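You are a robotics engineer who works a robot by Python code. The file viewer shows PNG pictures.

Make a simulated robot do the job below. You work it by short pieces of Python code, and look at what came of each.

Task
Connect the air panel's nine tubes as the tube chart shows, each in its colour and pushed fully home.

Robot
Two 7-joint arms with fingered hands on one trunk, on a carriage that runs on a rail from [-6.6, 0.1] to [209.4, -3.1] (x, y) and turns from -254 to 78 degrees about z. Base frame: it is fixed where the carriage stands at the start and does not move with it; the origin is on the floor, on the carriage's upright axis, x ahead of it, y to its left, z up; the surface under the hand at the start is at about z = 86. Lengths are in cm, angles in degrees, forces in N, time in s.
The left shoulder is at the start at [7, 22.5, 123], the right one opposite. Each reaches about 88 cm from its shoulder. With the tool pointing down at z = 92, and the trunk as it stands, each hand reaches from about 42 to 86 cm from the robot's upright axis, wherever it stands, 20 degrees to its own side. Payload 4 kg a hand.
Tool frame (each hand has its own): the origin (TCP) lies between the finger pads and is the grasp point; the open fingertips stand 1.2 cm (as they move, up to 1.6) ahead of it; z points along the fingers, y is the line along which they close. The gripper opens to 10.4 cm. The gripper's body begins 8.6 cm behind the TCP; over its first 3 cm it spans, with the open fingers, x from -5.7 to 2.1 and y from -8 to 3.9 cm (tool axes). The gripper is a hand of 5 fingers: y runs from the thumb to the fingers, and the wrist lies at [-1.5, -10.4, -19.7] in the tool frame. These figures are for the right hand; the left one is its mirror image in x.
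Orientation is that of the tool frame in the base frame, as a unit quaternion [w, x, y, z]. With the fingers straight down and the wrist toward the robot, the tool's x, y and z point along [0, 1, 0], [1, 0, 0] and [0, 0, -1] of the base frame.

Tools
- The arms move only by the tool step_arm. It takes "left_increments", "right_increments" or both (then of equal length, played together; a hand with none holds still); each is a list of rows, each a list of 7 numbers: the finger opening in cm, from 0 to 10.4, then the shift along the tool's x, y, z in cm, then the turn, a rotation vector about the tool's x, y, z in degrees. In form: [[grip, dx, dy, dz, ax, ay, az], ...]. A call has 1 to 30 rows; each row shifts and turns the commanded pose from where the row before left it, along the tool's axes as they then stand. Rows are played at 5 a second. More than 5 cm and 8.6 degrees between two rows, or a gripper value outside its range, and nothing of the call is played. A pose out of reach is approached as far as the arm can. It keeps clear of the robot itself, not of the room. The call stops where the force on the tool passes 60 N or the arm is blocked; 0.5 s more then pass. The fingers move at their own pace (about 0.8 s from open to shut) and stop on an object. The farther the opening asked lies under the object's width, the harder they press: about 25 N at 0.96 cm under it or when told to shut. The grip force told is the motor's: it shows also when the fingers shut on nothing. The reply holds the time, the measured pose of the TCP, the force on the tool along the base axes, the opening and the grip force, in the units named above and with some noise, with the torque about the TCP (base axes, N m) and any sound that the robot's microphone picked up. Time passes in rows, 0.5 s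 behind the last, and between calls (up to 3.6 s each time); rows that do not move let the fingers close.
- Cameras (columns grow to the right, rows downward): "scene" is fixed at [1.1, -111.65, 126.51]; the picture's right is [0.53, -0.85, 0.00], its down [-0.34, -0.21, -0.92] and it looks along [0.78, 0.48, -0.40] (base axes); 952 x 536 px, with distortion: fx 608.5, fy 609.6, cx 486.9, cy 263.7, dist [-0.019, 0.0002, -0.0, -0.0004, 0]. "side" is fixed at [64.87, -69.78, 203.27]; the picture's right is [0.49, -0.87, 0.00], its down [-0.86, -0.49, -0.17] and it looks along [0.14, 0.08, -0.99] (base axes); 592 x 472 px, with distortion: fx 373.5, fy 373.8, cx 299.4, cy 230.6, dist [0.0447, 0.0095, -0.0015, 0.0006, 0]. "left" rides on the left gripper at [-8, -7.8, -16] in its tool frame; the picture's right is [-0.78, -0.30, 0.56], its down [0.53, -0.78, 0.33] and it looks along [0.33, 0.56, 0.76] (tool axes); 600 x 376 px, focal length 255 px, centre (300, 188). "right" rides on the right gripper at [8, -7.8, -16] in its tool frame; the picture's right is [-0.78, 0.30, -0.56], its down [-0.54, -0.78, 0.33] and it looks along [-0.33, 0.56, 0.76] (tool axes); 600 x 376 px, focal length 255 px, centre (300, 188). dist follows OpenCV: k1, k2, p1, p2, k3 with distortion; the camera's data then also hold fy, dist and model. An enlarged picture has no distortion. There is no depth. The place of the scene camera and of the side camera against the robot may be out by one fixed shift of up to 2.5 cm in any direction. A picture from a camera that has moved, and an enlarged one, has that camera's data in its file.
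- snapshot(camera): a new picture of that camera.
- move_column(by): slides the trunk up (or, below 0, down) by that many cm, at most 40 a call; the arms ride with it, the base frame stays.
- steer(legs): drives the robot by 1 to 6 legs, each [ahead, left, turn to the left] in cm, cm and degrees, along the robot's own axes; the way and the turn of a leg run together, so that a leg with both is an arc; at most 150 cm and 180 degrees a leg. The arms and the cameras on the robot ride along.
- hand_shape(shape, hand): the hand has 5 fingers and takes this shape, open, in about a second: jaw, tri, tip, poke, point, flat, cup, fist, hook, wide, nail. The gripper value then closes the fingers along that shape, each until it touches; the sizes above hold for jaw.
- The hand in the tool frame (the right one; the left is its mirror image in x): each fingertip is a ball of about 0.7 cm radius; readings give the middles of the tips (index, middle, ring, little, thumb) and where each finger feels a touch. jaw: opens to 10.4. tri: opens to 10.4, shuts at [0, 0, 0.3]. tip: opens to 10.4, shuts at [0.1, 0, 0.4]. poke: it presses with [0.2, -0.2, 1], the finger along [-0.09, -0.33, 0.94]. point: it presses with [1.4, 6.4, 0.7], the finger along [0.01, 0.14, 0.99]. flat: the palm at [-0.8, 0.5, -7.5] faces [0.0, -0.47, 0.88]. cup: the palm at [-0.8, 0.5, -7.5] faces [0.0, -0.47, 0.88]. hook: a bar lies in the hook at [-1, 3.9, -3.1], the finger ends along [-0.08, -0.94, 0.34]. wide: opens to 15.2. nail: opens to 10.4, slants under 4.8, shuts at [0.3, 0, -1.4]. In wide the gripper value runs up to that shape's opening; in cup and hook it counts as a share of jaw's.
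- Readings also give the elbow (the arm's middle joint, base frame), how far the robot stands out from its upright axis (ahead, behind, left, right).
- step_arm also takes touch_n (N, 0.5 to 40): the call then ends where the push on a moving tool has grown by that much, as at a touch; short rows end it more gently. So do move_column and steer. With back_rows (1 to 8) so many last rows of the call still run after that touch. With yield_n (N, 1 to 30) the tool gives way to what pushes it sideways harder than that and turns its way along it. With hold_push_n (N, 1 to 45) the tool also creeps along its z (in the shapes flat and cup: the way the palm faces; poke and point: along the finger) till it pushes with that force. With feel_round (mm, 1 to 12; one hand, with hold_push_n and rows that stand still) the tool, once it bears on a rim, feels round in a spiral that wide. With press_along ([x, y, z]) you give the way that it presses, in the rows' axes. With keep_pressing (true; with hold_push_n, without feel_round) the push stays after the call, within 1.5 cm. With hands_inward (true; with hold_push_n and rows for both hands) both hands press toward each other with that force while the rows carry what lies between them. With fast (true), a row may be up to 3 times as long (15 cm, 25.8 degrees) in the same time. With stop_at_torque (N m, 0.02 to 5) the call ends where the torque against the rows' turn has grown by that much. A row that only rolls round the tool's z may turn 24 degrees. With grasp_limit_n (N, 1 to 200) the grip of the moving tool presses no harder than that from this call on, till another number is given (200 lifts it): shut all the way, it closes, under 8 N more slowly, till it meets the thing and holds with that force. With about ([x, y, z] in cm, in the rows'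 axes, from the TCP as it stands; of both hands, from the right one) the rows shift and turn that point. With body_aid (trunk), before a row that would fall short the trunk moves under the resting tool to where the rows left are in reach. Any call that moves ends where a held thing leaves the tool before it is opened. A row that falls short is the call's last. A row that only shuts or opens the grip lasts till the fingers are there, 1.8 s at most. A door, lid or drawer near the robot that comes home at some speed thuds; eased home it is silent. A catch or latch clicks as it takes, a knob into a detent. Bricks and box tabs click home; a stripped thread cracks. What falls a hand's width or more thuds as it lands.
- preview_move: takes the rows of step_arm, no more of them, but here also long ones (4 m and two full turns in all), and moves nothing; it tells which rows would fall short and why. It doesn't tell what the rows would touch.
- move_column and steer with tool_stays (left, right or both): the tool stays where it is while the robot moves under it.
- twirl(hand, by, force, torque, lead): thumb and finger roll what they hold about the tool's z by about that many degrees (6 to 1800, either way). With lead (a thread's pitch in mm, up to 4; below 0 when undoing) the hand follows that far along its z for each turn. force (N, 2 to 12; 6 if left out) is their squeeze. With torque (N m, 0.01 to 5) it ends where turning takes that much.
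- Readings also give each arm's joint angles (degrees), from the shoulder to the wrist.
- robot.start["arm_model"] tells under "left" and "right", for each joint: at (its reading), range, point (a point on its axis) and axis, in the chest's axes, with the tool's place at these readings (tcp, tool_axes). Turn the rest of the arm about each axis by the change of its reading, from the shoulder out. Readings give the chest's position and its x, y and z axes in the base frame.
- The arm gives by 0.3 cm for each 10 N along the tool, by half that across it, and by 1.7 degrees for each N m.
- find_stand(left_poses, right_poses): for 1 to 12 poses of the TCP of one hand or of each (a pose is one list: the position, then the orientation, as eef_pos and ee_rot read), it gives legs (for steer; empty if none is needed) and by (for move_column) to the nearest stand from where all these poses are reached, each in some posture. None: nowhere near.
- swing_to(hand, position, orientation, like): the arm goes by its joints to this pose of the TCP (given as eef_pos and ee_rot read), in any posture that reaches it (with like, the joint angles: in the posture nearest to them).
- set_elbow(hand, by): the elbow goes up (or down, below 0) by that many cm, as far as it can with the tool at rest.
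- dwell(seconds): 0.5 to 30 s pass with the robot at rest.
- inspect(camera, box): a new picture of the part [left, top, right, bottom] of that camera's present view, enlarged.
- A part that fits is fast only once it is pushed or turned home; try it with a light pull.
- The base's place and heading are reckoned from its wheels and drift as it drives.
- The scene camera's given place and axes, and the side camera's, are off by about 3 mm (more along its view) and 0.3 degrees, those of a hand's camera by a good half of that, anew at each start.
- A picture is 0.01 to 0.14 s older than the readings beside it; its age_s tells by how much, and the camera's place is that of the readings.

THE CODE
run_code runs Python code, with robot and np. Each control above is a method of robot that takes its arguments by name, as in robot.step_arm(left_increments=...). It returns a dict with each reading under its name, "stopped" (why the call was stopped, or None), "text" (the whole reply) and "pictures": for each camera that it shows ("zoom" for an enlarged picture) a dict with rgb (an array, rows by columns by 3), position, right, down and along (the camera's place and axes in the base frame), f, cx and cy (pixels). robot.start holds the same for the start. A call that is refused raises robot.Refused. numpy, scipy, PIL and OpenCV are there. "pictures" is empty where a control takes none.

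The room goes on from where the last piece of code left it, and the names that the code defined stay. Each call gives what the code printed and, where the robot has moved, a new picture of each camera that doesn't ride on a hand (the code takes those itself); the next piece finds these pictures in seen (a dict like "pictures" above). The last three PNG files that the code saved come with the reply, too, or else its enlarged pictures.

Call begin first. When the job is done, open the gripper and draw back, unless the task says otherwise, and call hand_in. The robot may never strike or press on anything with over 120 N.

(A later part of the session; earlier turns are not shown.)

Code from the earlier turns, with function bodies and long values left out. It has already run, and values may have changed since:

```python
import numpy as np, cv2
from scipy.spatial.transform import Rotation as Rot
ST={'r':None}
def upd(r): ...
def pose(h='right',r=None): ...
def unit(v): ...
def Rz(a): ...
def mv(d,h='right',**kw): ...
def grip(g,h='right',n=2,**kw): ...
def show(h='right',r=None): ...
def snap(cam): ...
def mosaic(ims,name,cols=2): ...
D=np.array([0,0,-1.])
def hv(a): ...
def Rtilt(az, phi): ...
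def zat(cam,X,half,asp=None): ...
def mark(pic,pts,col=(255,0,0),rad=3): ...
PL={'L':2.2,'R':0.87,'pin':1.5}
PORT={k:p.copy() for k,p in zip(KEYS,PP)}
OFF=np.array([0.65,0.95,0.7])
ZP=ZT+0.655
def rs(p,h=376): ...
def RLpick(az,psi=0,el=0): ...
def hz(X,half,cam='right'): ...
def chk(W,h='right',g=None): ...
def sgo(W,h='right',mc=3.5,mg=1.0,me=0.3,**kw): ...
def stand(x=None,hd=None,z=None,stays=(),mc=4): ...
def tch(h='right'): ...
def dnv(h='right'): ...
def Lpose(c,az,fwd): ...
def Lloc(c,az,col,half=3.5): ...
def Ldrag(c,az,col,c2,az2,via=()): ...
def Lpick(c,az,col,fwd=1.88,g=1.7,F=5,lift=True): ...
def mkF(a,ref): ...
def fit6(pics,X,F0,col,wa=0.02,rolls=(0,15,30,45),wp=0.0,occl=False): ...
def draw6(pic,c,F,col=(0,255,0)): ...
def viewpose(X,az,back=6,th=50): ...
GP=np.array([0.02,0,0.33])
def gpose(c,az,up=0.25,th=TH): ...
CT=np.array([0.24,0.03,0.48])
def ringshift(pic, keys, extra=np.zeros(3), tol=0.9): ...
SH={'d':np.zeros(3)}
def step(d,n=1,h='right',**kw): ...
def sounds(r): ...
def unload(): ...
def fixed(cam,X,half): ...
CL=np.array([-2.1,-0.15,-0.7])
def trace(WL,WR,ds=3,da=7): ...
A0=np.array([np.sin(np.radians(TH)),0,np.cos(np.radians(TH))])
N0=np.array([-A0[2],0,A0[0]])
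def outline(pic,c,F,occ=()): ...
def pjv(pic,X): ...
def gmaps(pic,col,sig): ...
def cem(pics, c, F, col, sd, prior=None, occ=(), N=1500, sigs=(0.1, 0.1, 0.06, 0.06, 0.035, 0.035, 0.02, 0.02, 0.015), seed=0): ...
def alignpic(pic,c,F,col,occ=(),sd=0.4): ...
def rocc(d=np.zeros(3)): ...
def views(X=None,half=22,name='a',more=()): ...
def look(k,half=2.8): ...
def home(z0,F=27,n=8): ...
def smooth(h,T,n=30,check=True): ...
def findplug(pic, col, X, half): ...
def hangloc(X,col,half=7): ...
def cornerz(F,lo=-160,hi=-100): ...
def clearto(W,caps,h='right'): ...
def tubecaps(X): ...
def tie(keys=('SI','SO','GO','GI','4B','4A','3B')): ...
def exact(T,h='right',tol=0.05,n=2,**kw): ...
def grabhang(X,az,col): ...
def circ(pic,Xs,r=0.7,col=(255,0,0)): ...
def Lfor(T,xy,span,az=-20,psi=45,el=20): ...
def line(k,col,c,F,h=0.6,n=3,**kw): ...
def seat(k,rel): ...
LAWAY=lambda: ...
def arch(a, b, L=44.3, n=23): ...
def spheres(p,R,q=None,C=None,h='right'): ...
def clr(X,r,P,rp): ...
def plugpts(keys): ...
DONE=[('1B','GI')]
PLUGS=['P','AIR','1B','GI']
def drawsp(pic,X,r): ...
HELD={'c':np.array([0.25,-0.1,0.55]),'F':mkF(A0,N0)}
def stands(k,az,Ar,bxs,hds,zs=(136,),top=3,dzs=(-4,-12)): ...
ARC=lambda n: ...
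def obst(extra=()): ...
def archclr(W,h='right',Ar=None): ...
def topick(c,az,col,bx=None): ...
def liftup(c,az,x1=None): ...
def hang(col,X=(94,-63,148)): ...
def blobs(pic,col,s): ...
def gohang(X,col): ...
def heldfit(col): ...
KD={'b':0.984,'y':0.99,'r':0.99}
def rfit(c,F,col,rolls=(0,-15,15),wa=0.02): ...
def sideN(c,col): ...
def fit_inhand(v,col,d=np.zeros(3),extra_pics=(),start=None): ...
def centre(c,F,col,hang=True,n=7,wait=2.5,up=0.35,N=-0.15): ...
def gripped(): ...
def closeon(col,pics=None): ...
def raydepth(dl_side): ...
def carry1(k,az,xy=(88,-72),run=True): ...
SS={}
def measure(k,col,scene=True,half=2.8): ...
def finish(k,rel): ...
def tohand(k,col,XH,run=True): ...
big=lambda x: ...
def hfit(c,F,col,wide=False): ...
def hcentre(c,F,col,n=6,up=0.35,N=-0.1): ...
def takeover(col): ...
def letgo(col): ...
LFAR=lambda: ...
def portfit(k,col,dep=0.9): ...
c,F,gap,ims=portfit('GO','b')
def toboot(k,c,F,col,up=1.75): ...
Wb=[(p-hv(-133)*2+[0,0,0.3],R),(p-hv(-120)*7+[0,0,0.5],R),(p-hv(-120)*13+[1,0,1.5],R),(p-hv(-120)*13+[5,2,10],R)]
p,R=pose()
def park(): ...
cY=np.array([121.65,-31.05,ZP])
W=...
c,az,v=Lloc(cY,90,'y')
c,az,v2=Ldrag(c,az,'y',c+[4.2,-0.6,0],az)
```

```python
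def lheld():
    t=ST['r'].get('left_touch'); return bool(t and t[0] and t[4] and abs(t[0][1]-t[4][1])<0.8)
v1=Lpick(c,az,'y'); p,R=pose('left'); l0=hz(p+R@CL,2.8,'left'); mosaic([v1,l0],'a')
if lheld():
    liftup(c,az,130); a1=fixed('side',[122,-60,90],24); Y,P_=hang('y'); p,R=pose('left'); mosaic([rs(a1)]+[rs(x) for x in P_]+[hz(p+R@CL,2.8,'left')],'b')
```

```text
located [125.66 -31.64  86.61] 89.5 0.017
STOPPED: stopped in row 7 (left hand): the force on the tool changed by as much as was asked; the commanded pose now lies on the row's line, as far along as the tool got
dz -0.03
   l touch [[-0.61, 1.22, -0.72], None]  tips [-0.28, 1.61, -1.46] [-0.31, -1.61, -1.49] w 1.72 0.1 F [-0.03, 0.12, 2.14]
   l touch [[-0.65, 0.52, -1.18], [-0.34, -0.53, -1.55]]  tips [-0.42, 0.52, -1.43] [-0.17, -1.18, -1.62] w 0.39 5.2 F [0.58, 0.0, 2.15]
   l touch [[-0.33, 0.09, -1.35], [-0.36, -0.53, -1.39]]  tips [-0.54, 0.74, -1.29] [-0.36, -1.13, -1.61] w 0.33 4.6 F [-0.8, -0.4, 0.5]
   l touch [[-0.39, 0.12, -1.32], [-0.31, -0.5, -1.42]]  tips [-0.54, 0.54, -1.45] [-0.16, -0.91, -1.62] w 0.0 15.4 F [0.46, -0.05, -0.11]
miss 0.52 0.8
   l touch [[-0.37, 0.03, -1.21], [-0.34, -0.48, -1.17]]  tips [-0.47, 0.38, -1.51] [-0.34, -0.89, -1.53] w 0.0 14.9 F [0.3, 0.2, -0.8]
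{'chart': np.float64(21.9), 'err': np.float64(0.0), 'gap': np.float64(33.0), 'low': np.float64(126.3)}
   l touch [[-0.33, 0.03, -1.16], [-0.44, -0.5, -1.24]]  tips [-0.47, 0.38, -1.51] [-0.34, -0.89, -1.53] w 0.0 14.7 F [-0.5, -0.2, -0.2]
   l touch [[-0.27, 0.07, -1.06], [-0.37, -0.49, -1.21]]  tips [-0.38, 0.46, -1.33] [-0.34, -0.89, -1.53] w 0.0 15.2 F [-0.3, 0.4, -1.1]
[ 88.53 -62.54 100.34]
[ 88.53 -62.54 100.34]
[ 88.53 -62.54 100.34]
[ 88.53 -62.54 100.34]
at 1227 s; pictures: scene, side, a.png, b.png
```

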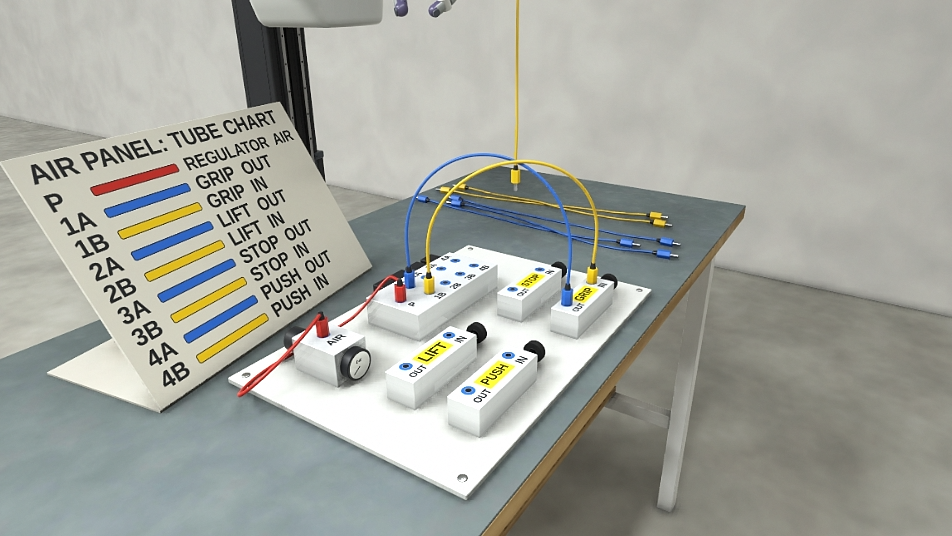

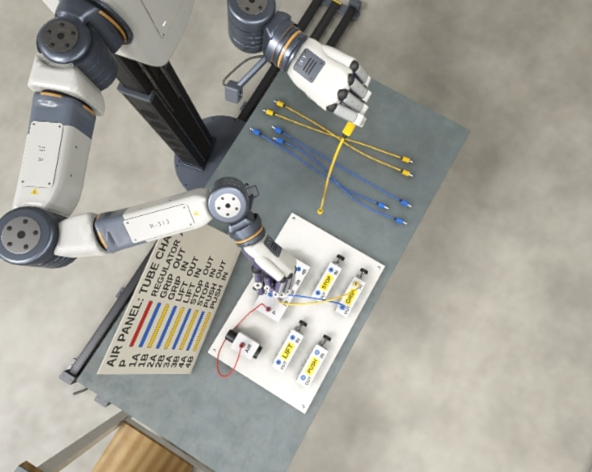

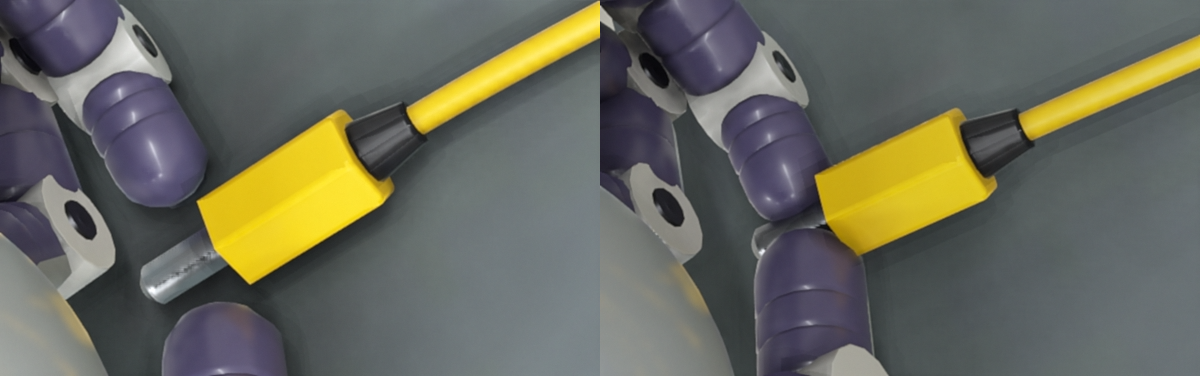

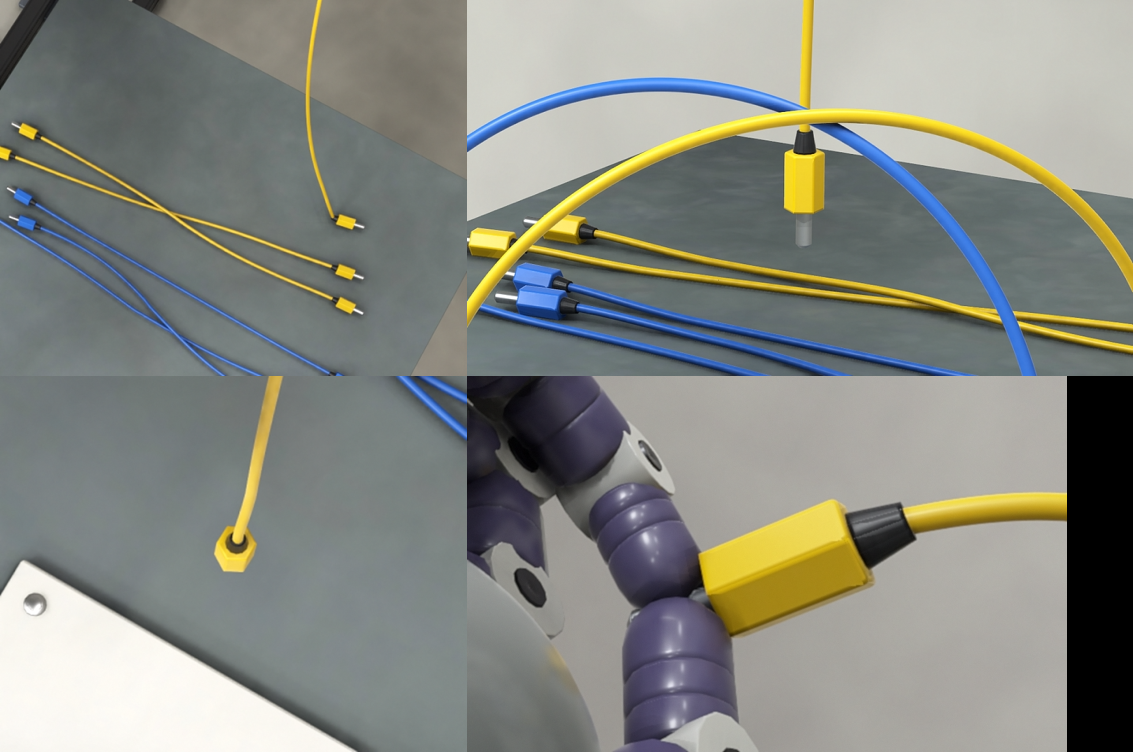

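```python
src='''
def rfit(c,F,col,rolls=(0,-15,15),wa=0.02,wide=False):
    v=hz(c,2.8); o=v['position']
    try: c2,F2,e,_=fit6([v],o+(c-o)/KD[col],F,col,rolls=rolls,wa=wa)
    except RuntimeError: e=1
    if e<0.016: return o+(c2-o)*KD[col],F2,e
    t=fixed('side',c,3.0); c2,F2,sc=cem([v,t],c,F,col,[.35,.35,.25,2,2,22 if wide else 8],None,rocc(),sigs=(0.25,0.2,0.15,0.1,0.1,0.06,0.06,0.035,0.035,0.02,0.02)); print('  edge fit',sc,round(e,3))
    mosaic([draw6(v,c2,F2),rs(draw6(t,c2,F2))],'c')
    if sc[0][0]<0.4: raise RuntimeError('poor fit')
    return c2,F2,-1
def gohang(X,col):
    az=-145; W=[(X+[-14,10,22],Rtilt(-150,50)),(X+[0,10,12],Rtilt(-145,50)),viewpose(X,az,7)]
    cl=clearto(W,tubecaps(X)); print('tube',cl,archclr(W))
    if cl<1.5: raise RuntimeError('near tube')
    sgo(W,g=2.6,ds=2.5); upd(robot.dwell(seconds=2))
    c,F,e=rfit(X,mkF(D,np.array([1.,0,0])),col,rolls=(0,15,30,45),wide=True); az=cornerz(F,-170,-110); print('plug',c,F[:,2],round(az,1),round(e,3))
    p,R=gpose(c,az); sgo([viewpose(c,az,7),(p-R[:,2]*2.6,R)],ds=1.0,da=4); upd(robot.dwell(seconds=2))
    c,F,e=rfit(c,mkF(D,hv(az)),col); p,R=gpose(c,cornerz(F,az-30,az+30),up=0.35); p=p+R@N0*0.15; sgo([(p-R[:,2]*1.4,R),(p,R)],ds=0.5,da=2)
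    return c,F
def heldfit(col):
    upd(robot.dwell(seconds=1)); p,R=pose(); v=hz(p+R@CT,2.8); ct,Ft,sc=fit_inhand(v,col)
    s2,dl,F2,sc2=alignpic(fixed('scene',p,3),p+R@ct,R@Ft,col,rocc()); t2,dl2,F3,sc3=alignpic(fixed('side',p,3.0),p+R@ct,R@Ft,col,rocc())
    ct,Ft,sc=fit_inhand(v,col,extra_pics=[s2,t2],start=(ct,Ft)); HELD['c'],HELD['F']=ct,Ft; print('held',ct,Ft[:,2],sc,dl,dl2)
    if sc3[0][0]>0.5: raydepth(dl2*0.7)
    return [draw6(v,p+R@ct,R@Ft),rs(draw6(s2,p+R@ct,R@Ft)),rs(draw6(t2,p+R@ct,R@Ft))]
def pinch(c,F,col):
    for i in range(3):
        c,F=centre(c,F,col)
        if closeon(col): return heldfit(col)
        grip(2.6,n=3); upd(robot.dwell(seconds=6))
    raise RuntimeError('no grasp')
'''
open('lib8.py','a').write(src); exec(src)
c,F=gohang(Y,'y'); mosaic(pinch(c,F,'y'),'a',cols=3); SH['d']=np.zeros(3); carry1('2B',-160,run=False)
```

```text
tube 2.9 arch 15.6 at 1/32, plugs 29.1
NOT SAFE right {'chart': 7.8, 'err': 1.3, 'gap': 6.6, 'low': 109.1, 'jm': 3.0, 'q': [55, 40, -87, 113, -1, -92, 36], 'pv': 'every row is in reach'}
Traceback (most recent call last):
  File "code174", line 34, in <module>
    c,F=gohang(Y,'y'); mosaic(pinch(c,F,'y'),'a',cols=3); SH['d']=np.zeros(3); carry1('2B',-160,run=False)
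        ~~~~~~^^^^^^^
RuntimeError: unsafe path
at 1227 s; pictures: scene, side
```

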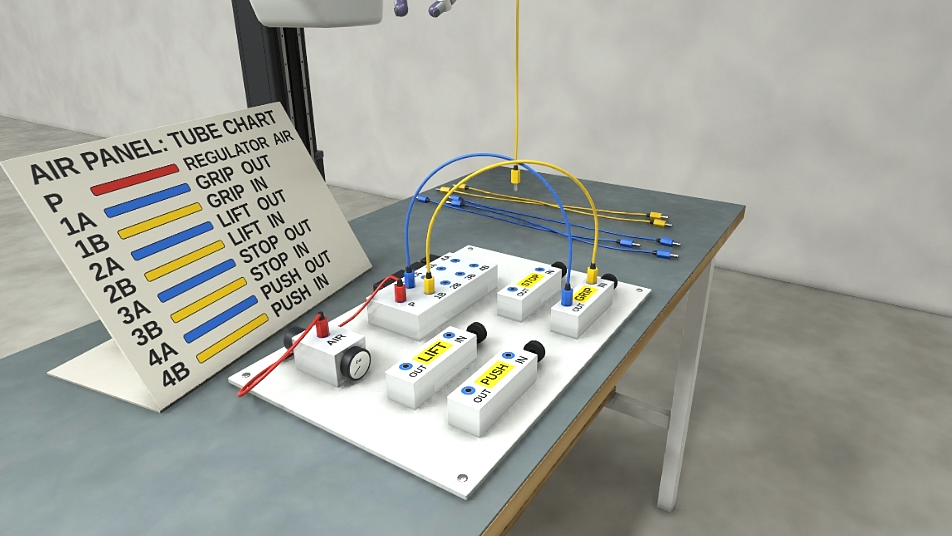

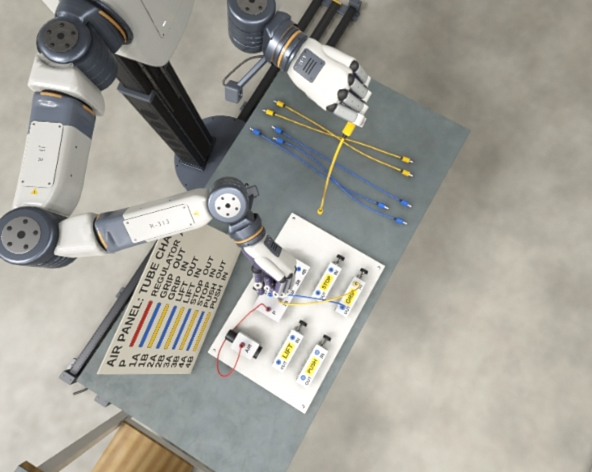

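```python
def gohang(X,col):
    az=-145; W=[(X+[-13,6,15],Rtilt(-150,50)),(X+[0,9,10],Rtilt(-145,50)),viewpose(X,az,7)]
    cl=clearto(W,tubecaps(X)); print('tube',cl,archclr(W))
    if cl<1.5: raise RuntimeError('near tube')
    sgo(W,g=2.6,ds=2.5); upd(robot.dwell(seconds=2))
    c,F,e=rfit(X,mkF(D,np.array([1.,0,0])),col,rolls=(0,15,30,45),wide=True); az=cornerz(F,-170,-110); print('plug',c,F[:,2],round(az,1),round(e,3))
    p,R=gpose(c,az); sgo([viewpose(c,az,7),(p-R[:,2]*2.6,R)],ds=1.0,da=4); upd(robot.dwell(seconds=2))
    c,F,e=rfit(c,mkF(D,hv(az)),col); p,R=gpose(c,cornerz(F,az-30,az+30),up=0.35); p=p+R@N0*0.15; sgo([(p-R[:,2]*1.4,R),(p,R)],ds=0.5,da=2)
    return c,F
c,F=gohang(Y,'y'); mosaic(pinch(c,F,'y'),'a',cols=3); SH['d']=np.zeros(3); carry1('2B',-160,run=False)
```

```text
tube 2.4 arch 13.2 at 6/29, plugs 25.0
  edge fit [[0.7, 0.62, 0.46], [0.32, None, None]] 0.09
plug [ 88.27 -62.51 100.17] [-0.   -0.01 -1.  ] -125.1 -1
  edge fit [[0.84, 0.64, 0.49], [0.75, None, None]] 0.033
  centre: along -0.33 y -0.03 N 0.01 turn 1.9 fit 0.008 top (0.04, 0.05)
  centre: along -0.12 y -0.03 N 0.13 turn 1.3 fit 0.008 top (0.01, -0.09)
  centre: along -0.1 y -0.15 N 0.11 turn 0.7 fit 0.009 top (0.01, -0.09)
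  centre: along -0.1 y -0.16 N 0.1 turn 0.7 fit 0.008 top (0.01, -0.08)
   r touch [[0.08, 0.64, 0.3], [0.12, -0.59, 0.2]]  tips [0.18, 1.01, 0.4] [-0.12, -1.05, 0.28] w 0.85 24.9 F [0.07, 0.03, -0.07]
held [ 0.24 -0.15  0.6 ] [ 0.74 -0.11  0.67] [[0.5, 0.67, 0.47], [0.69, 0.28, 0.48], [0.79, None, None]] [-0.04  0.03  0.03] [ 0.02  0.04 -0.  ]
depth fix -0.03 [ 0.25 -0.16  0.58]
arch 2.2 at 19/19, plugs 2.7 {'chart': 6.0, 'err': 0.0, 'gap': 18.2, 'low': 99.4, 'span': 42.8}
at 1259 s; pictures: scene, side, c.png, a.png
```

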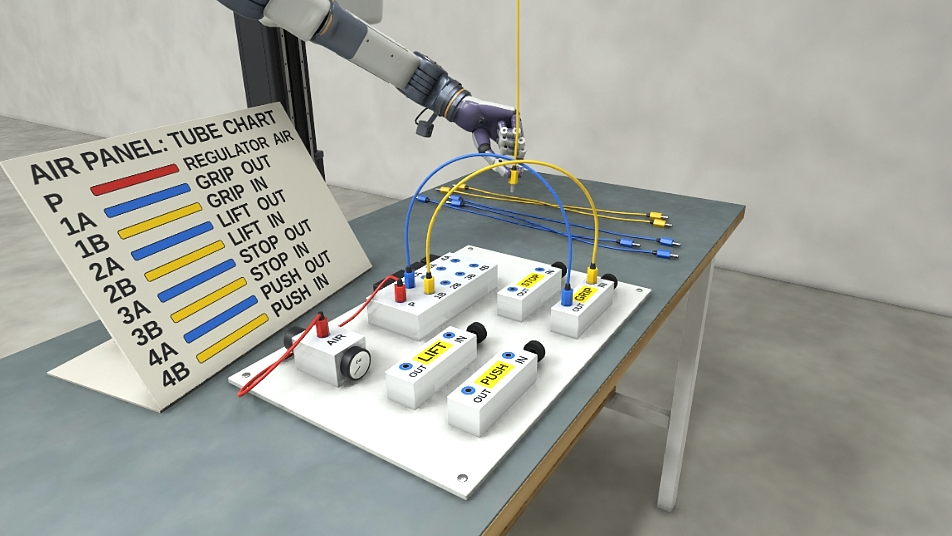

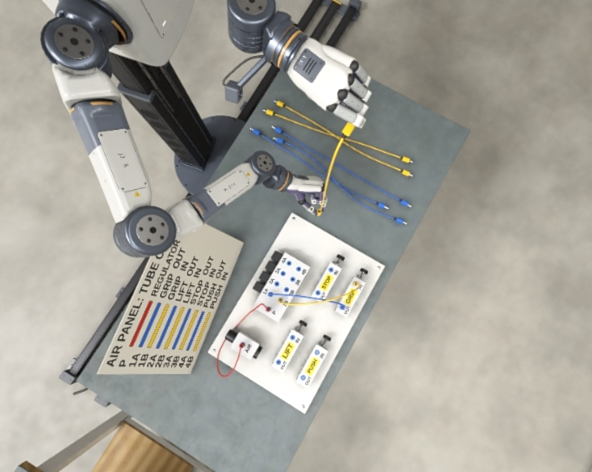

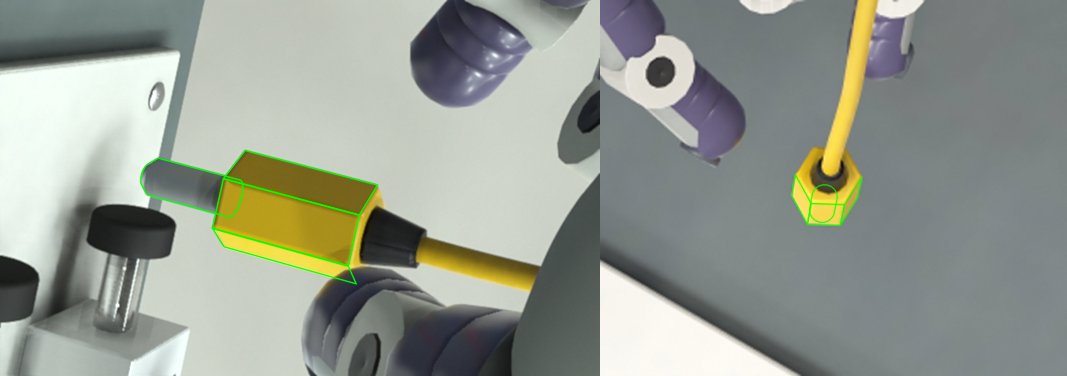

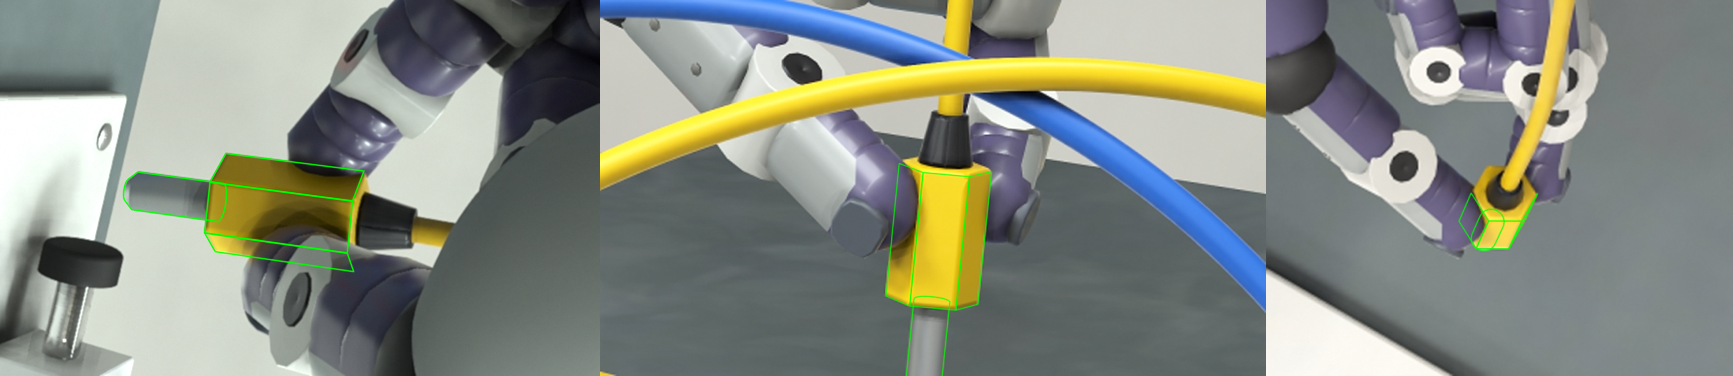

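```python
carry1('2B',-160,xy=(89,-70)); rel,c,F,ims0=measure('2B','y',half=3.2); mv([0,0,-1.5],'left'); rel,c,F,ims=line('2B','y',c,F); views([68,-68,103],18,more=ims)
```

```text
arch 2.2 at 19/19, plugs 2.7 {'chart': 6.0, 'err': 0.0, 'gap': 18.0, 'low': 99.4, 'span': 42.8}
   r touch [[0.13, 0.62, 0.28], [0.19, -0.75, 0.34]]  tips [0.09, 0.94, 0.33] [0.05, -1.08, 0.21] w 0.84 25.2 F [0.21, 0.2, -0.3]
   l touch [[-0.36, 0.04, -1.08], [-0.38, -0.52, -1.2]]  tips [-0.4, 0.36, -1.4] [-0.25, -0.85, -1.45] w 0.0 14.4 F [0.12, -0.21, -0.07]
2B tip-port [-0.33  0.52  1.85] axis [-0.02  0.06 -1.  ] rings ['2B', '2A'] d [-0.26  0.24  0.01] t 0 lat 0.12 margin 0.3 in-hand [ 0.4  -0.22  0.67] [ 0.73 -0.17  0.66] [[0.15, 0.45, 0.27]]
2B tip-port [ 0.31 -0.54  0.71] axis [ 0.06 -0.14 -0.99] rings ['2B'] d [-0.13  0.22  0.06] t -0.12 lat 0.0 margin 19.9 in-hand [ 0.24 -0.02  0.52] [ 0.75 -0.02  0.66] [[0.48, 0.64, 0.41]]
2B tip-port [-0.11  0.11  0.63] axis [-0.01  0.03 -1.  ] rings ['2B'] d [-0.33  0.25  0.1 ] t -0.06 lat 0.0 margin 17.6 in-hand [0.37 0.09 0.54] [ 0.75 -0.06  0.66] [[0.41, 0.62, 0.5]]
at 1272 s; pictures: scene, side, a.png
```

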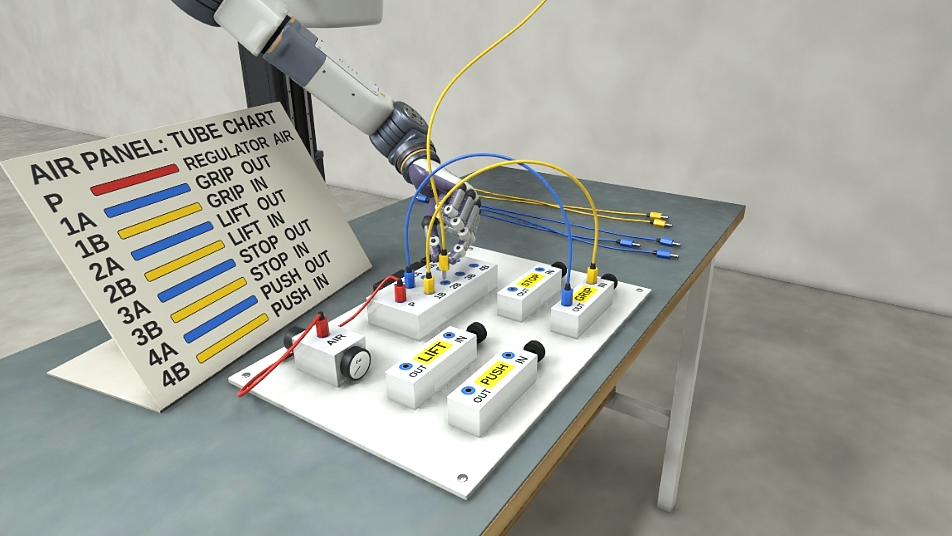

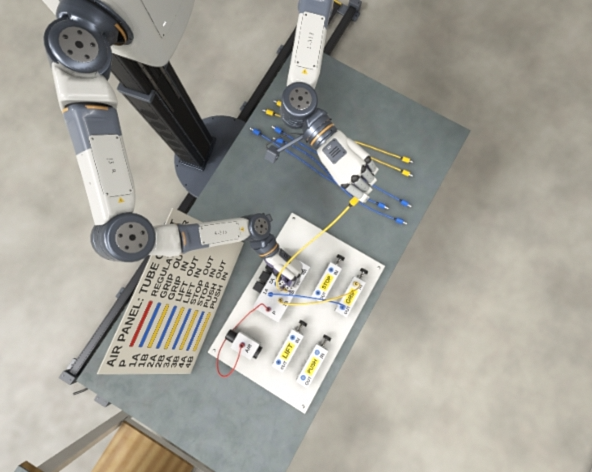

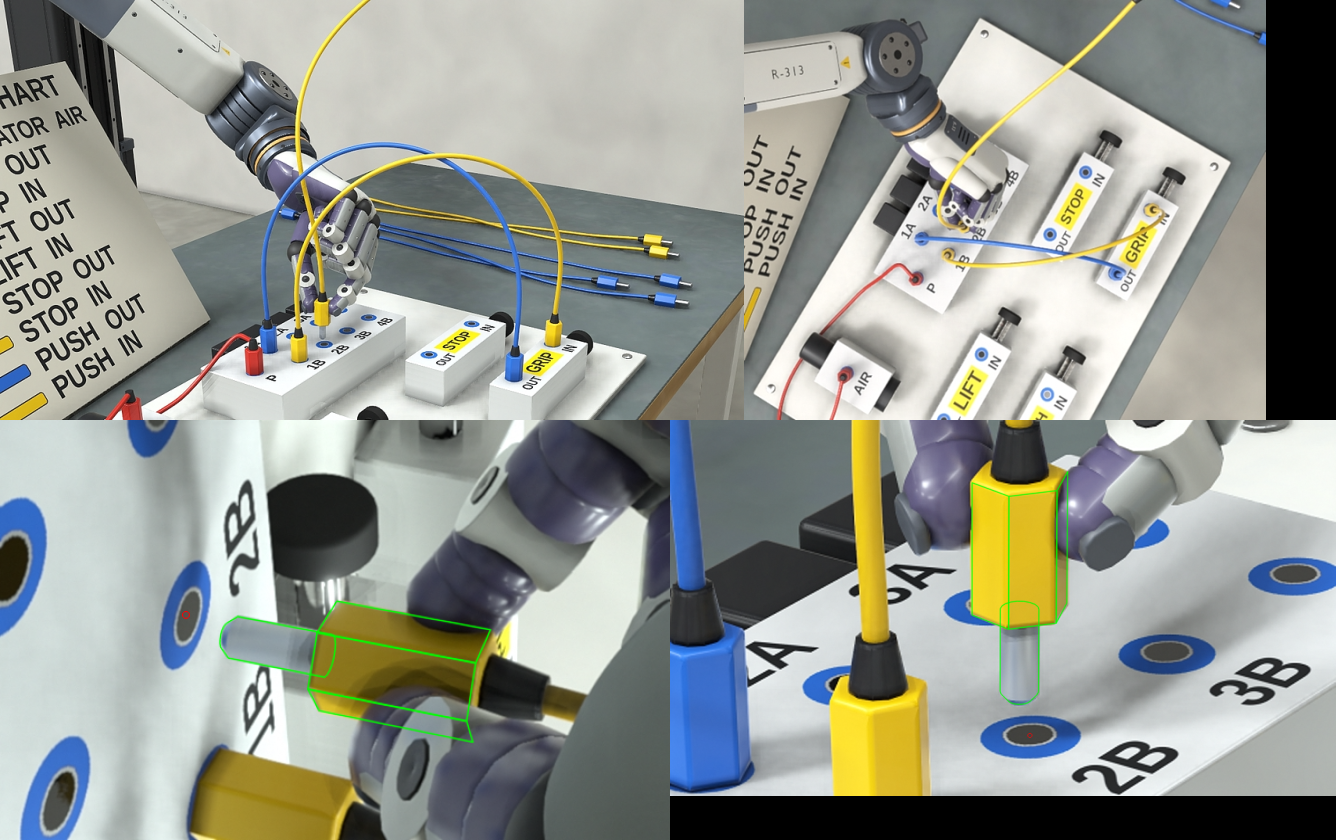

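```python
src='''
def bootpush(k,col):
    grip(1.9,n=3); c,F,gap,ims=portfit(k,col)
    if gap<0.12: print('looks home'); return False,ims
    if gap>1.0 or np.hypot(*F[:2,2])>0.2: print('CHECK'); return False,ims
    toboot(k,c,F,col); grip(0,n=2,grasp_limit_n=22); z1=pose()[0][2]
    r=upd(robot.step_arm(right_increments=[[0]*7]*6,hold_push_n=12,press_along=dnv())); ok=home(z1) or any('snap' in x for x in sounds(r)); tch(); print(unload()); return ok,ims
def plug(k,col,rel):
    ok,z0=finish(k,rel); ims=[]
    if not ok and z0-pose()[0][2]>0.8: ok,ims=bootpush(k,col)
    mosaic(ims+look(k),'a'); print('HOME' if ok else 'NOT HOME',k); return ok
'''
open('lib8.py','a').write(src); exec(src)
ok=plug('2B','y',rel)
```

```text
STOPPED: stopped in row 9 (right hand): the force on the tool changed by as much as was asked; the commanded pose now lies on the row's line, as far along as the tool got
depth 0.5 [-0.5, 0.1, 0.3]
depth 0.84 [-0.4, 1.4, 7.1] {} []
   r touch [[0.14, 0.63, 0.29], [-0.02, -0.68, 0.2]]  tips [0.09, 0.94, 0.33] [-0.05, -1.09, 0.18] w 0.84 25.1 F [-0.46, 0.6, 5.13]
NOT IN
2B gap 0.74 axis [ 0.03  0.08 -1.  ] in tool [ 0.14 -0.04  0.45] [[0.48, 0.15, 0.49], [0.73, 0.1, 0.35]]
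boot offset [-0.01  0.14  0.11]
   r touch [[0.16, 0.28, 0.6], [-0.01, -0.37, 0.52]]  tips [0.06, 0.72, 0.48] [-0.05, -0.94, 0.32] w 0.0 4.1 F [0.2, 0.2, 0.39]
   r touch [[0.12, 0.24, 0.58], [-0.08, -0.52, 0.53]]  tips [0.17, 0.57, 0.49] [-0.12, -1.04, 0.4] w 0.0 5.1 F [0.75, -0.66, 1.07]
push 27 depth 0.4 [3.5, 2.6, 25.1] []
   r touch [[0.32, 0.28, 0.64], [-0.36, -0.5, 0.59]]  tips [0.11, 0.49, 0.49] [-0.45, -0.99, 0.34] w 0.0 5.2 F [2.79, 2.07, 22.78]
[2.48 1.27 0.41]
NOT HOME 2B
at 1297 s; pictures: scene, side, a.png
```

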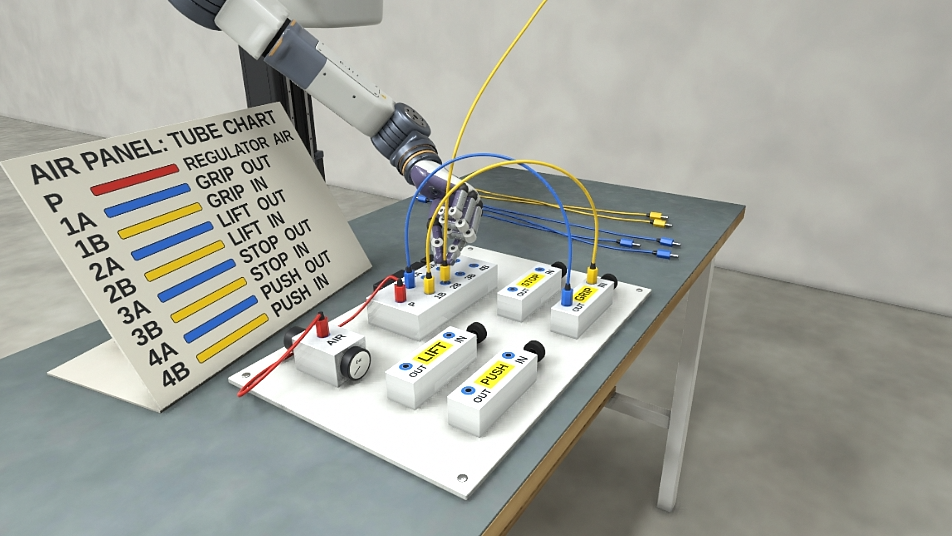

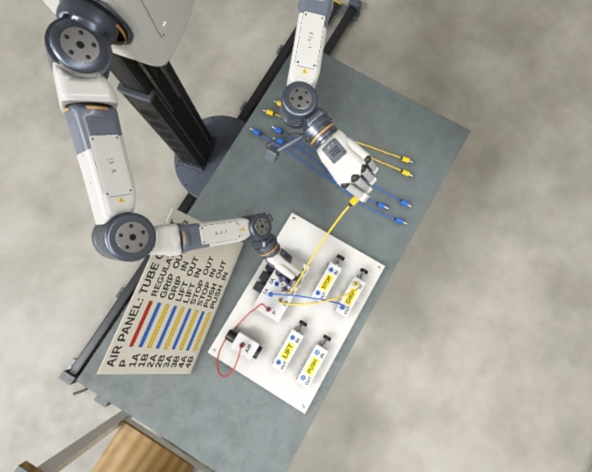

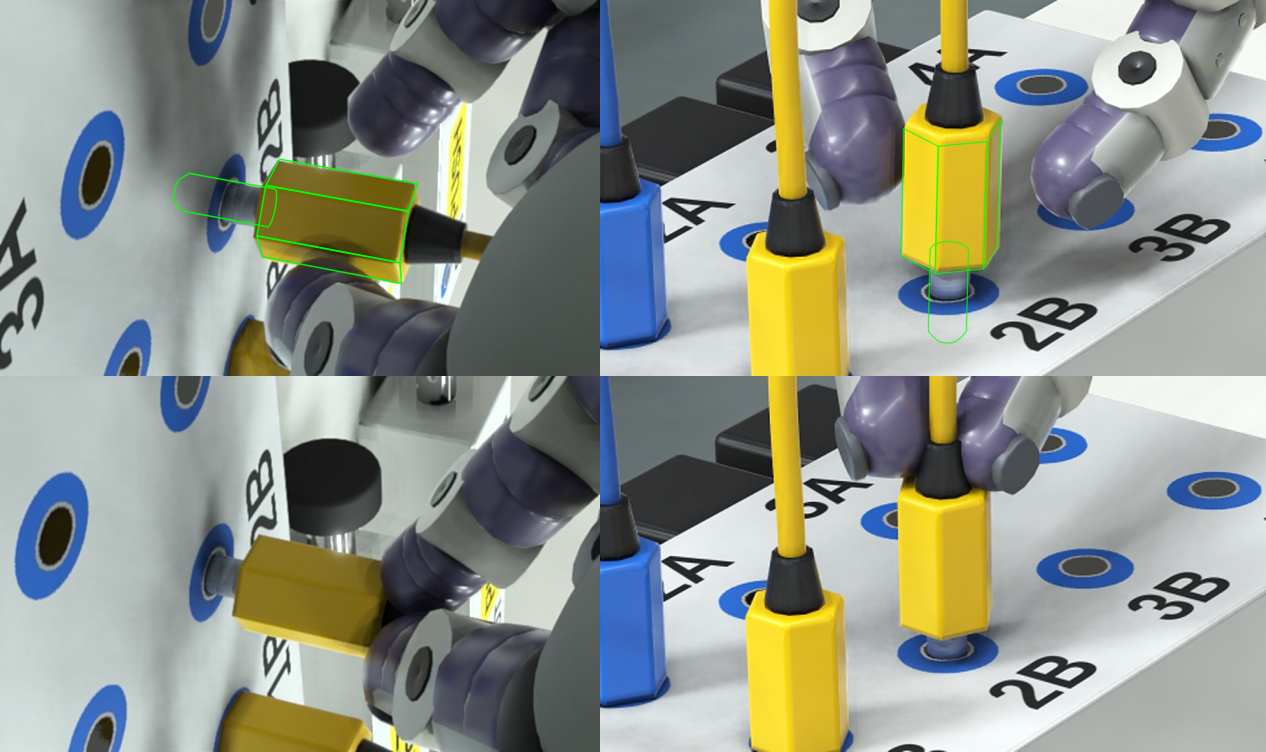

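```python
c0,F0,gap0,ims0=portfit('2B','y',1.0); grip(1.9,n=3); c,F,gap,ims=portfit('2B','y',1.0); mosaic(ims0+ims,'a'); show()
```

```text
2B gap 0.99 axis [ 0.35  0.29 -0.89] in tool [0.26 0.08 2.  ] [[0.62, 0.1, 0.04], [0.31, 0.28, 0.22]]
2B gap 0.57 axis [ 0.13  0.11 -0.99] in tool [ 1.21 -0.29  1.65] [[0.74, 0.07, 0.55], [0.04, 0.01, 0.16]]
right p [ 64.9  -65.23  94.49] z [-0.7  -0.27 -0.66] y [ 0.34 -0.94  0.02] F [0.17, -0.13, 0.08] w 1.9 0.1 q [57.4, 60.4, -103.0, 88.4, -4.3, -57.8, 60.6] el [57.77, -33.03, 129.61] base [103.5, -1.86, -79.1] 140.02
at 1300 s; pictures: scene, side, a.png
```

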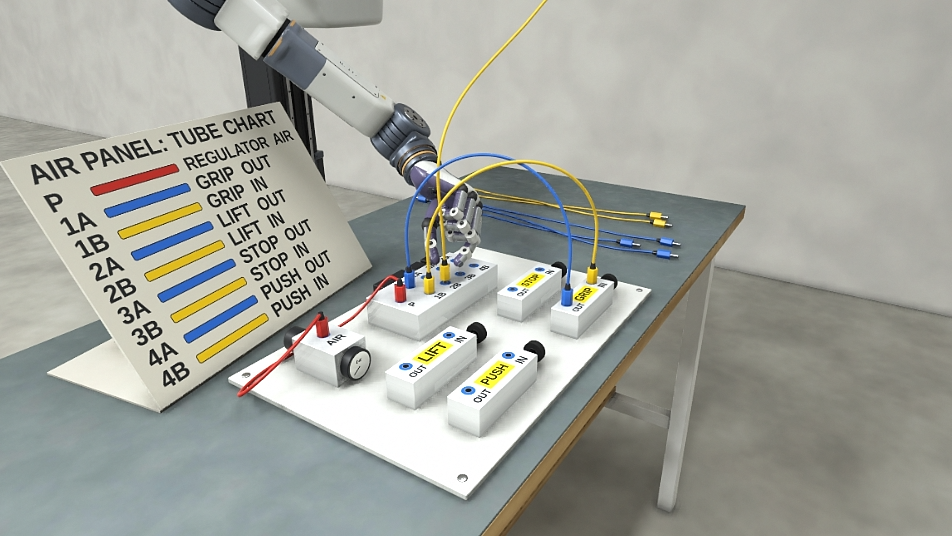

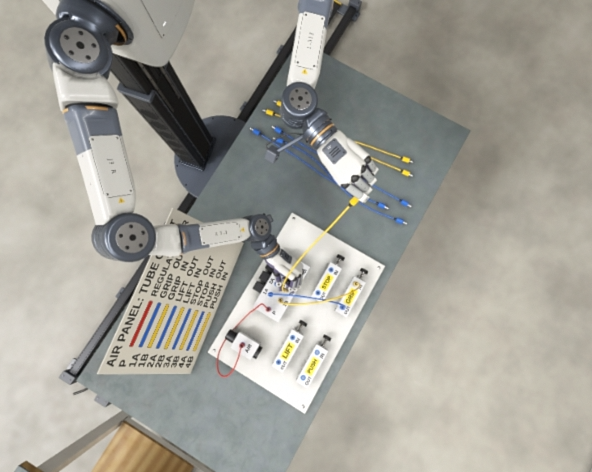

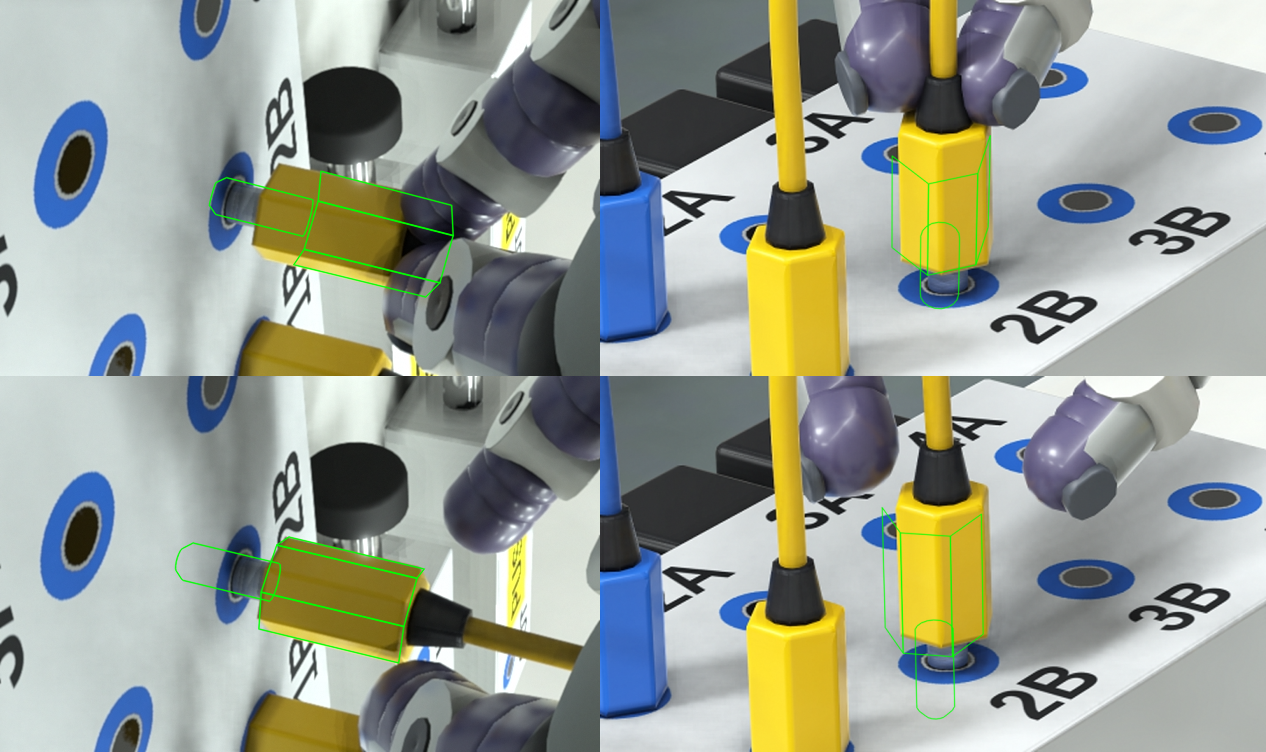

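```python
src='''
def portfit(k,col,dep=0.9):
    upd(robot.dwell(seconds=0.7)); X=PORT[k]+[0,0,PL['L']/2+PL['pin']-dep]; p,R=pose(); d=SH['d']
    v=hz(X-d-[0,0,0.5],2.8); v['position']=v['position']+d; s=zat('scene',X-OFF,2.8); s['position']=s['position']+SS[k]
    rng=np.random.default_rng(0); F0=mkF(D,R@N0); occ=rocc(d); ray_=unit(X-v['position']); u1=unit(np.cross(ray_,D)); u2=np.cross(ray_,u1)
    sd=np.array([4,4,18,0.25,0.15,0.1]); mu=np.array([0,0,0,PL['pin']-dep,0,0.]); m0=mu.copy(); C=np.diag(sd**2); cache={}
    def poses(Xs):
        G=Rot.from_rotvec(np.c_[Xs[:,:2],0*Xs[:,0]],degrees=True).as_matrix()@F0@Rot.from_rotvec(Xs[:,2:3]*[0,0,1],degrees=True).as_matrix()
        return PORT[k]+[0,0,-0.2]-G[:,:,2]*(Xs[:,3:4]+0.2+PL['L']/2),G,Xs[:,4:5]*u1+Xs[:,5:6]*u2
    for it,sg in enumerate((0.15,0.12,0.1,0.06,0.06,0.035,0.035,0.02,0.02)):
        Xs=rng.multivariate_normal(mu,C,4000 if it<2 else 1500); Xs[0]=mu; cs,G,sh=poses(Xs); sc=-0.5*(((Xs-m0)/sd)**2*[1,1,0.1,0.3,1,1]).sum(1); parts=[]
        for ip,pic in enumerate((v,s)):
            cc=cs+(sh if ip==0 else 0); K,P,Nn,s_=outline(pic,cc[0],G[0],occ); keep=K!=1; K,P,Nn=K[keep],P[keep],Nn[keep]
            if (ip,sg) not in cache: cache[ip,sg]=gmaps(pic,col,max(1.0,sg*s_))
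            mx,my,t0,t1=cache[ip,sg]; u,w=pjv(pic,cc[:,None]+np.einsum('nij,kj->nki',G,P)); u=u.astype(np.float32); w=w.astype(np.float32); g=lambda A:cv2.remap(A,u,w,cv2.INTER_LINEAR,borderValue=0)
            eb=np.clip(-(g(mx)*Nn[:,0]+g(my)*Nn[:,1]),0,1); eg=np.clip(g(t0)*(Nn[:,0]**2-Nn[:,1]**2)+g(t1)*2*Nn[:,0]*Nn[:,1],0,1.2); e=np.where(K==0,eb,0.7*eg); sc+=e.sum(1); parts.append(round(float(e[0,K==0].mean()),2))
        el=Xs[np.argsort(-sc)[:50]]; mu=el[:15].mean(0); C=1.5*np.cov(el.T)+np.diag(np.array([.2,.2,.4,.008,.008,.008])**2)
    cs,G,sh=poses(mu[None]); c,F=cs[0],G[0]; v['position']=v['position']-sh[0]; SH['d']=d=d-sh[0]
    print(k,'gap',round(mu[3],2),'axis',F[:,2],'roll',round((mu[2]+30)%60-30),'in tool',R.T@(c-d-p),'cam shift',mu[4:],parts)
    return c-d,F,mu[3],[draw6(v,c,F),rs(draw6(s,c,F))]
'''
open('lib8.py','a').write(src); exec(src)
w=hz(PORT['2B']+[1.5,1.5,0],6); q,used=ringshift(w,['3A','2A','3B','4A','4B'],SH['d']); print(used,q['shift'],SH['d'])
c,F,gap,ims=portfit('2B','y',0.9); mosaic(ims+[mark(q,[PORT[k] for k in PORT])],'a')
```

```text
['3A', '2A', '3B', '4A'] [-0.11  0.17  0.1 ] [-0.33  0.25  0.1 ]
2B gap 0.61 axis [ 0.02  0.01 -1.  ] roll -9 in tool [ 1.26 -0.39  1.42] cam shift [-0.22  0.07] [0.68, 0.86]
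at 1301 s; pictures: scene, side, a.png
```

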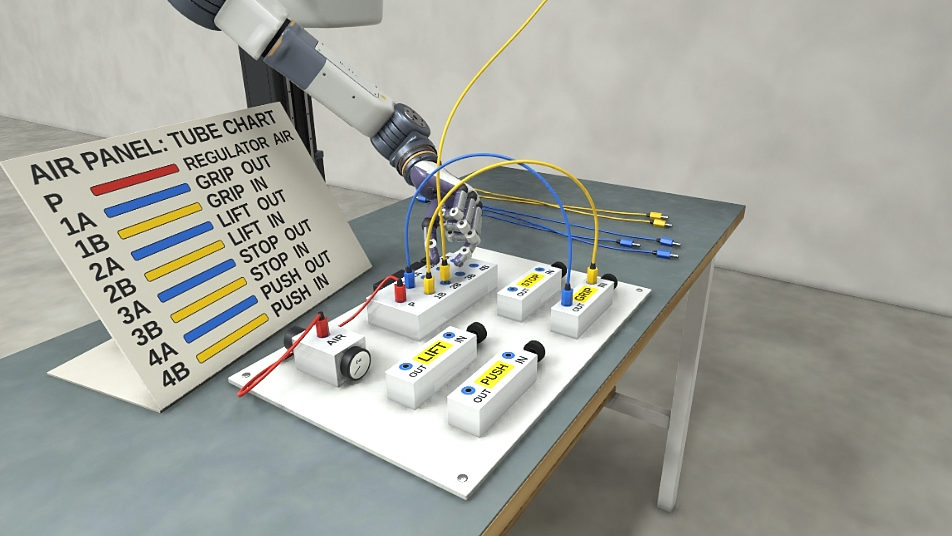

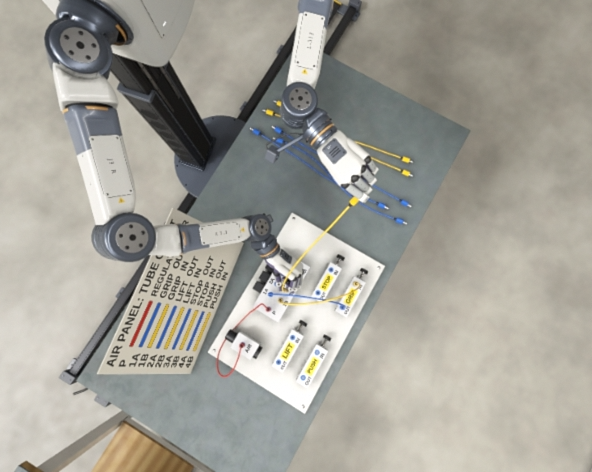

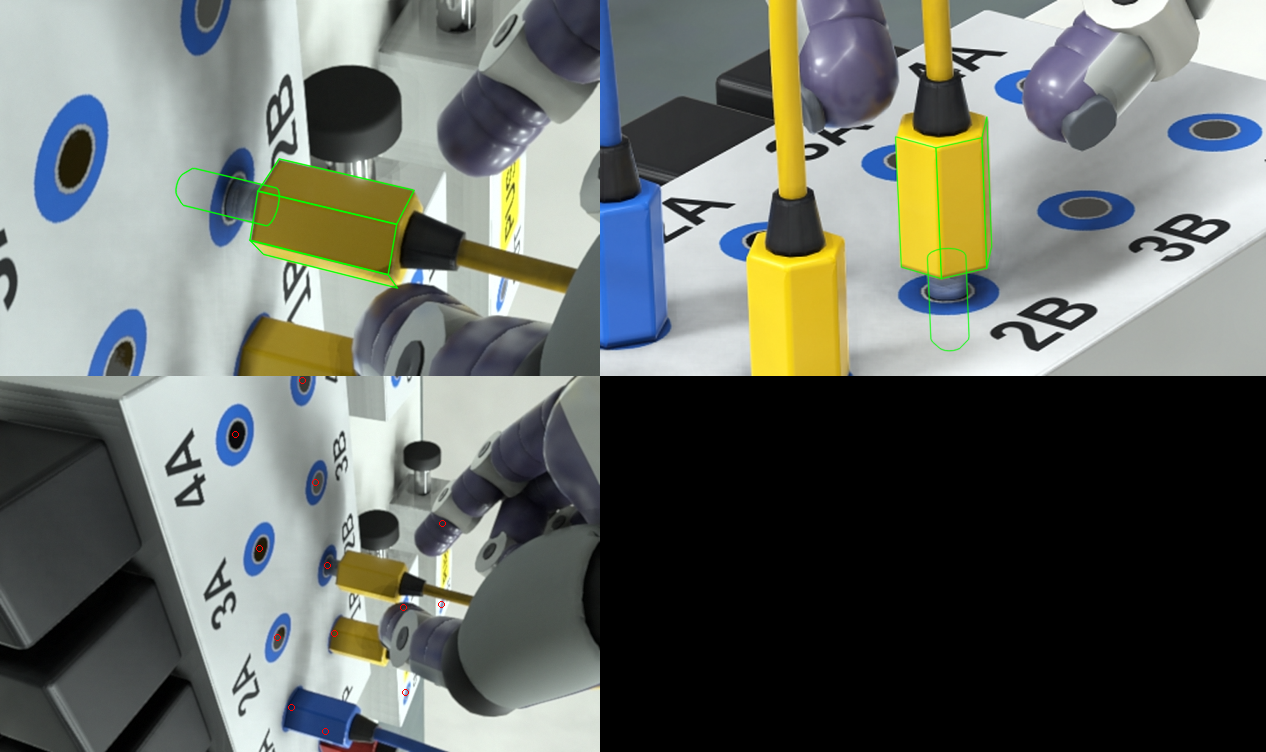

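```python
src='''
def recentre(k,col,up,N=-0.05,n=5,tol=0.1):
    want=GP+A0*up+N0*N+[0,0.03,0]
    for i in range(n):
        c,F,gap,ims=portfit(k,col); p,R=pose(); er=c+(F[:,2]*0)-p-R@want
        er[:2]+=(-F[:2,2]*up*0)
        if np.abs(R.T@er).max()<tol or i==n-1: break
        step(er*(0.9 if np.linalg.norm(er)>0.35 else 0.6),n=3)
    print('  centred',R.T@er); return c,F,gap,ims
def nullside(n=4):
    for i in range(n):
        r=upd(robot.dwell(seconds=0.6)); Fv=np.array(r['right_mean force'])
        if np.hypot(*Fv[:2])<0.9: break
        step(np.r_[np.clip(Fv[:2]*0.035,-0.12,0.12),0],n=2)
    return Fv
'''
open('lib8.py','a').write(src); exec(src)
c,F,gap,ims=recentre('2B','y',0.5); print(closeon('y')); print(nullside()); c,F,gap,ims2=portfit('2B','y'); mosaic(ims+ims2,'a')
```

```text
2B gap 0.6 axis [ 0.02 -0.   -1.  ] roll -9 in tool [ 1.26 -0.38  1.41] cam shift [0.   0.02] [0.75, 0.86]
2B gap 0.62 axis [ 0.04  0.02 -1.  ] roll -10 in tool [0.63 0.16 0.6 ] cam shift [0.15 0.02] [0.77, 0.66]
2B gap 0.6 axis [ 0.03  0.01 -1.  ] roll -10 in tool [ 0.5  -0.08  0.56] cam shift [-0.1  -0.04] [0.78, 0.66]
2B gap 0.61 axis [ 0.03  0.01 -1.  ] roll -10 in tool [ 0.51 -0.07  0.55] cam shift [0.01 0.01] [0.79, 0.65]
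2B gap 0.62 axis [ 0.04  0.02 -1.  ] roll -10 in tool [0.35 0.2  0.63] cam shift [0.07 0.06] [0.79, 0.72]
  centred [-0.08  0.17  0.01]
   r touch [[-0.04, 0.69, 0.35], [-0.06, -0.54, 0.25]]  tips [0.03, 1.18, 0.33] [0.01, -1.06, 0.35] w 0.61 24.8 F [0.91, -0.25, 0.64]
True
[0.13 0.13 0.5 ]
2B gap 0.64 axis [ 0.06  0.02 -1.  ] roll -5 in tool [0.33 0.16 0.68] cam shift [-0.02 -0.03] [0.47, 0.86]
at 1313 s; pictures: scene, side, a.png
```

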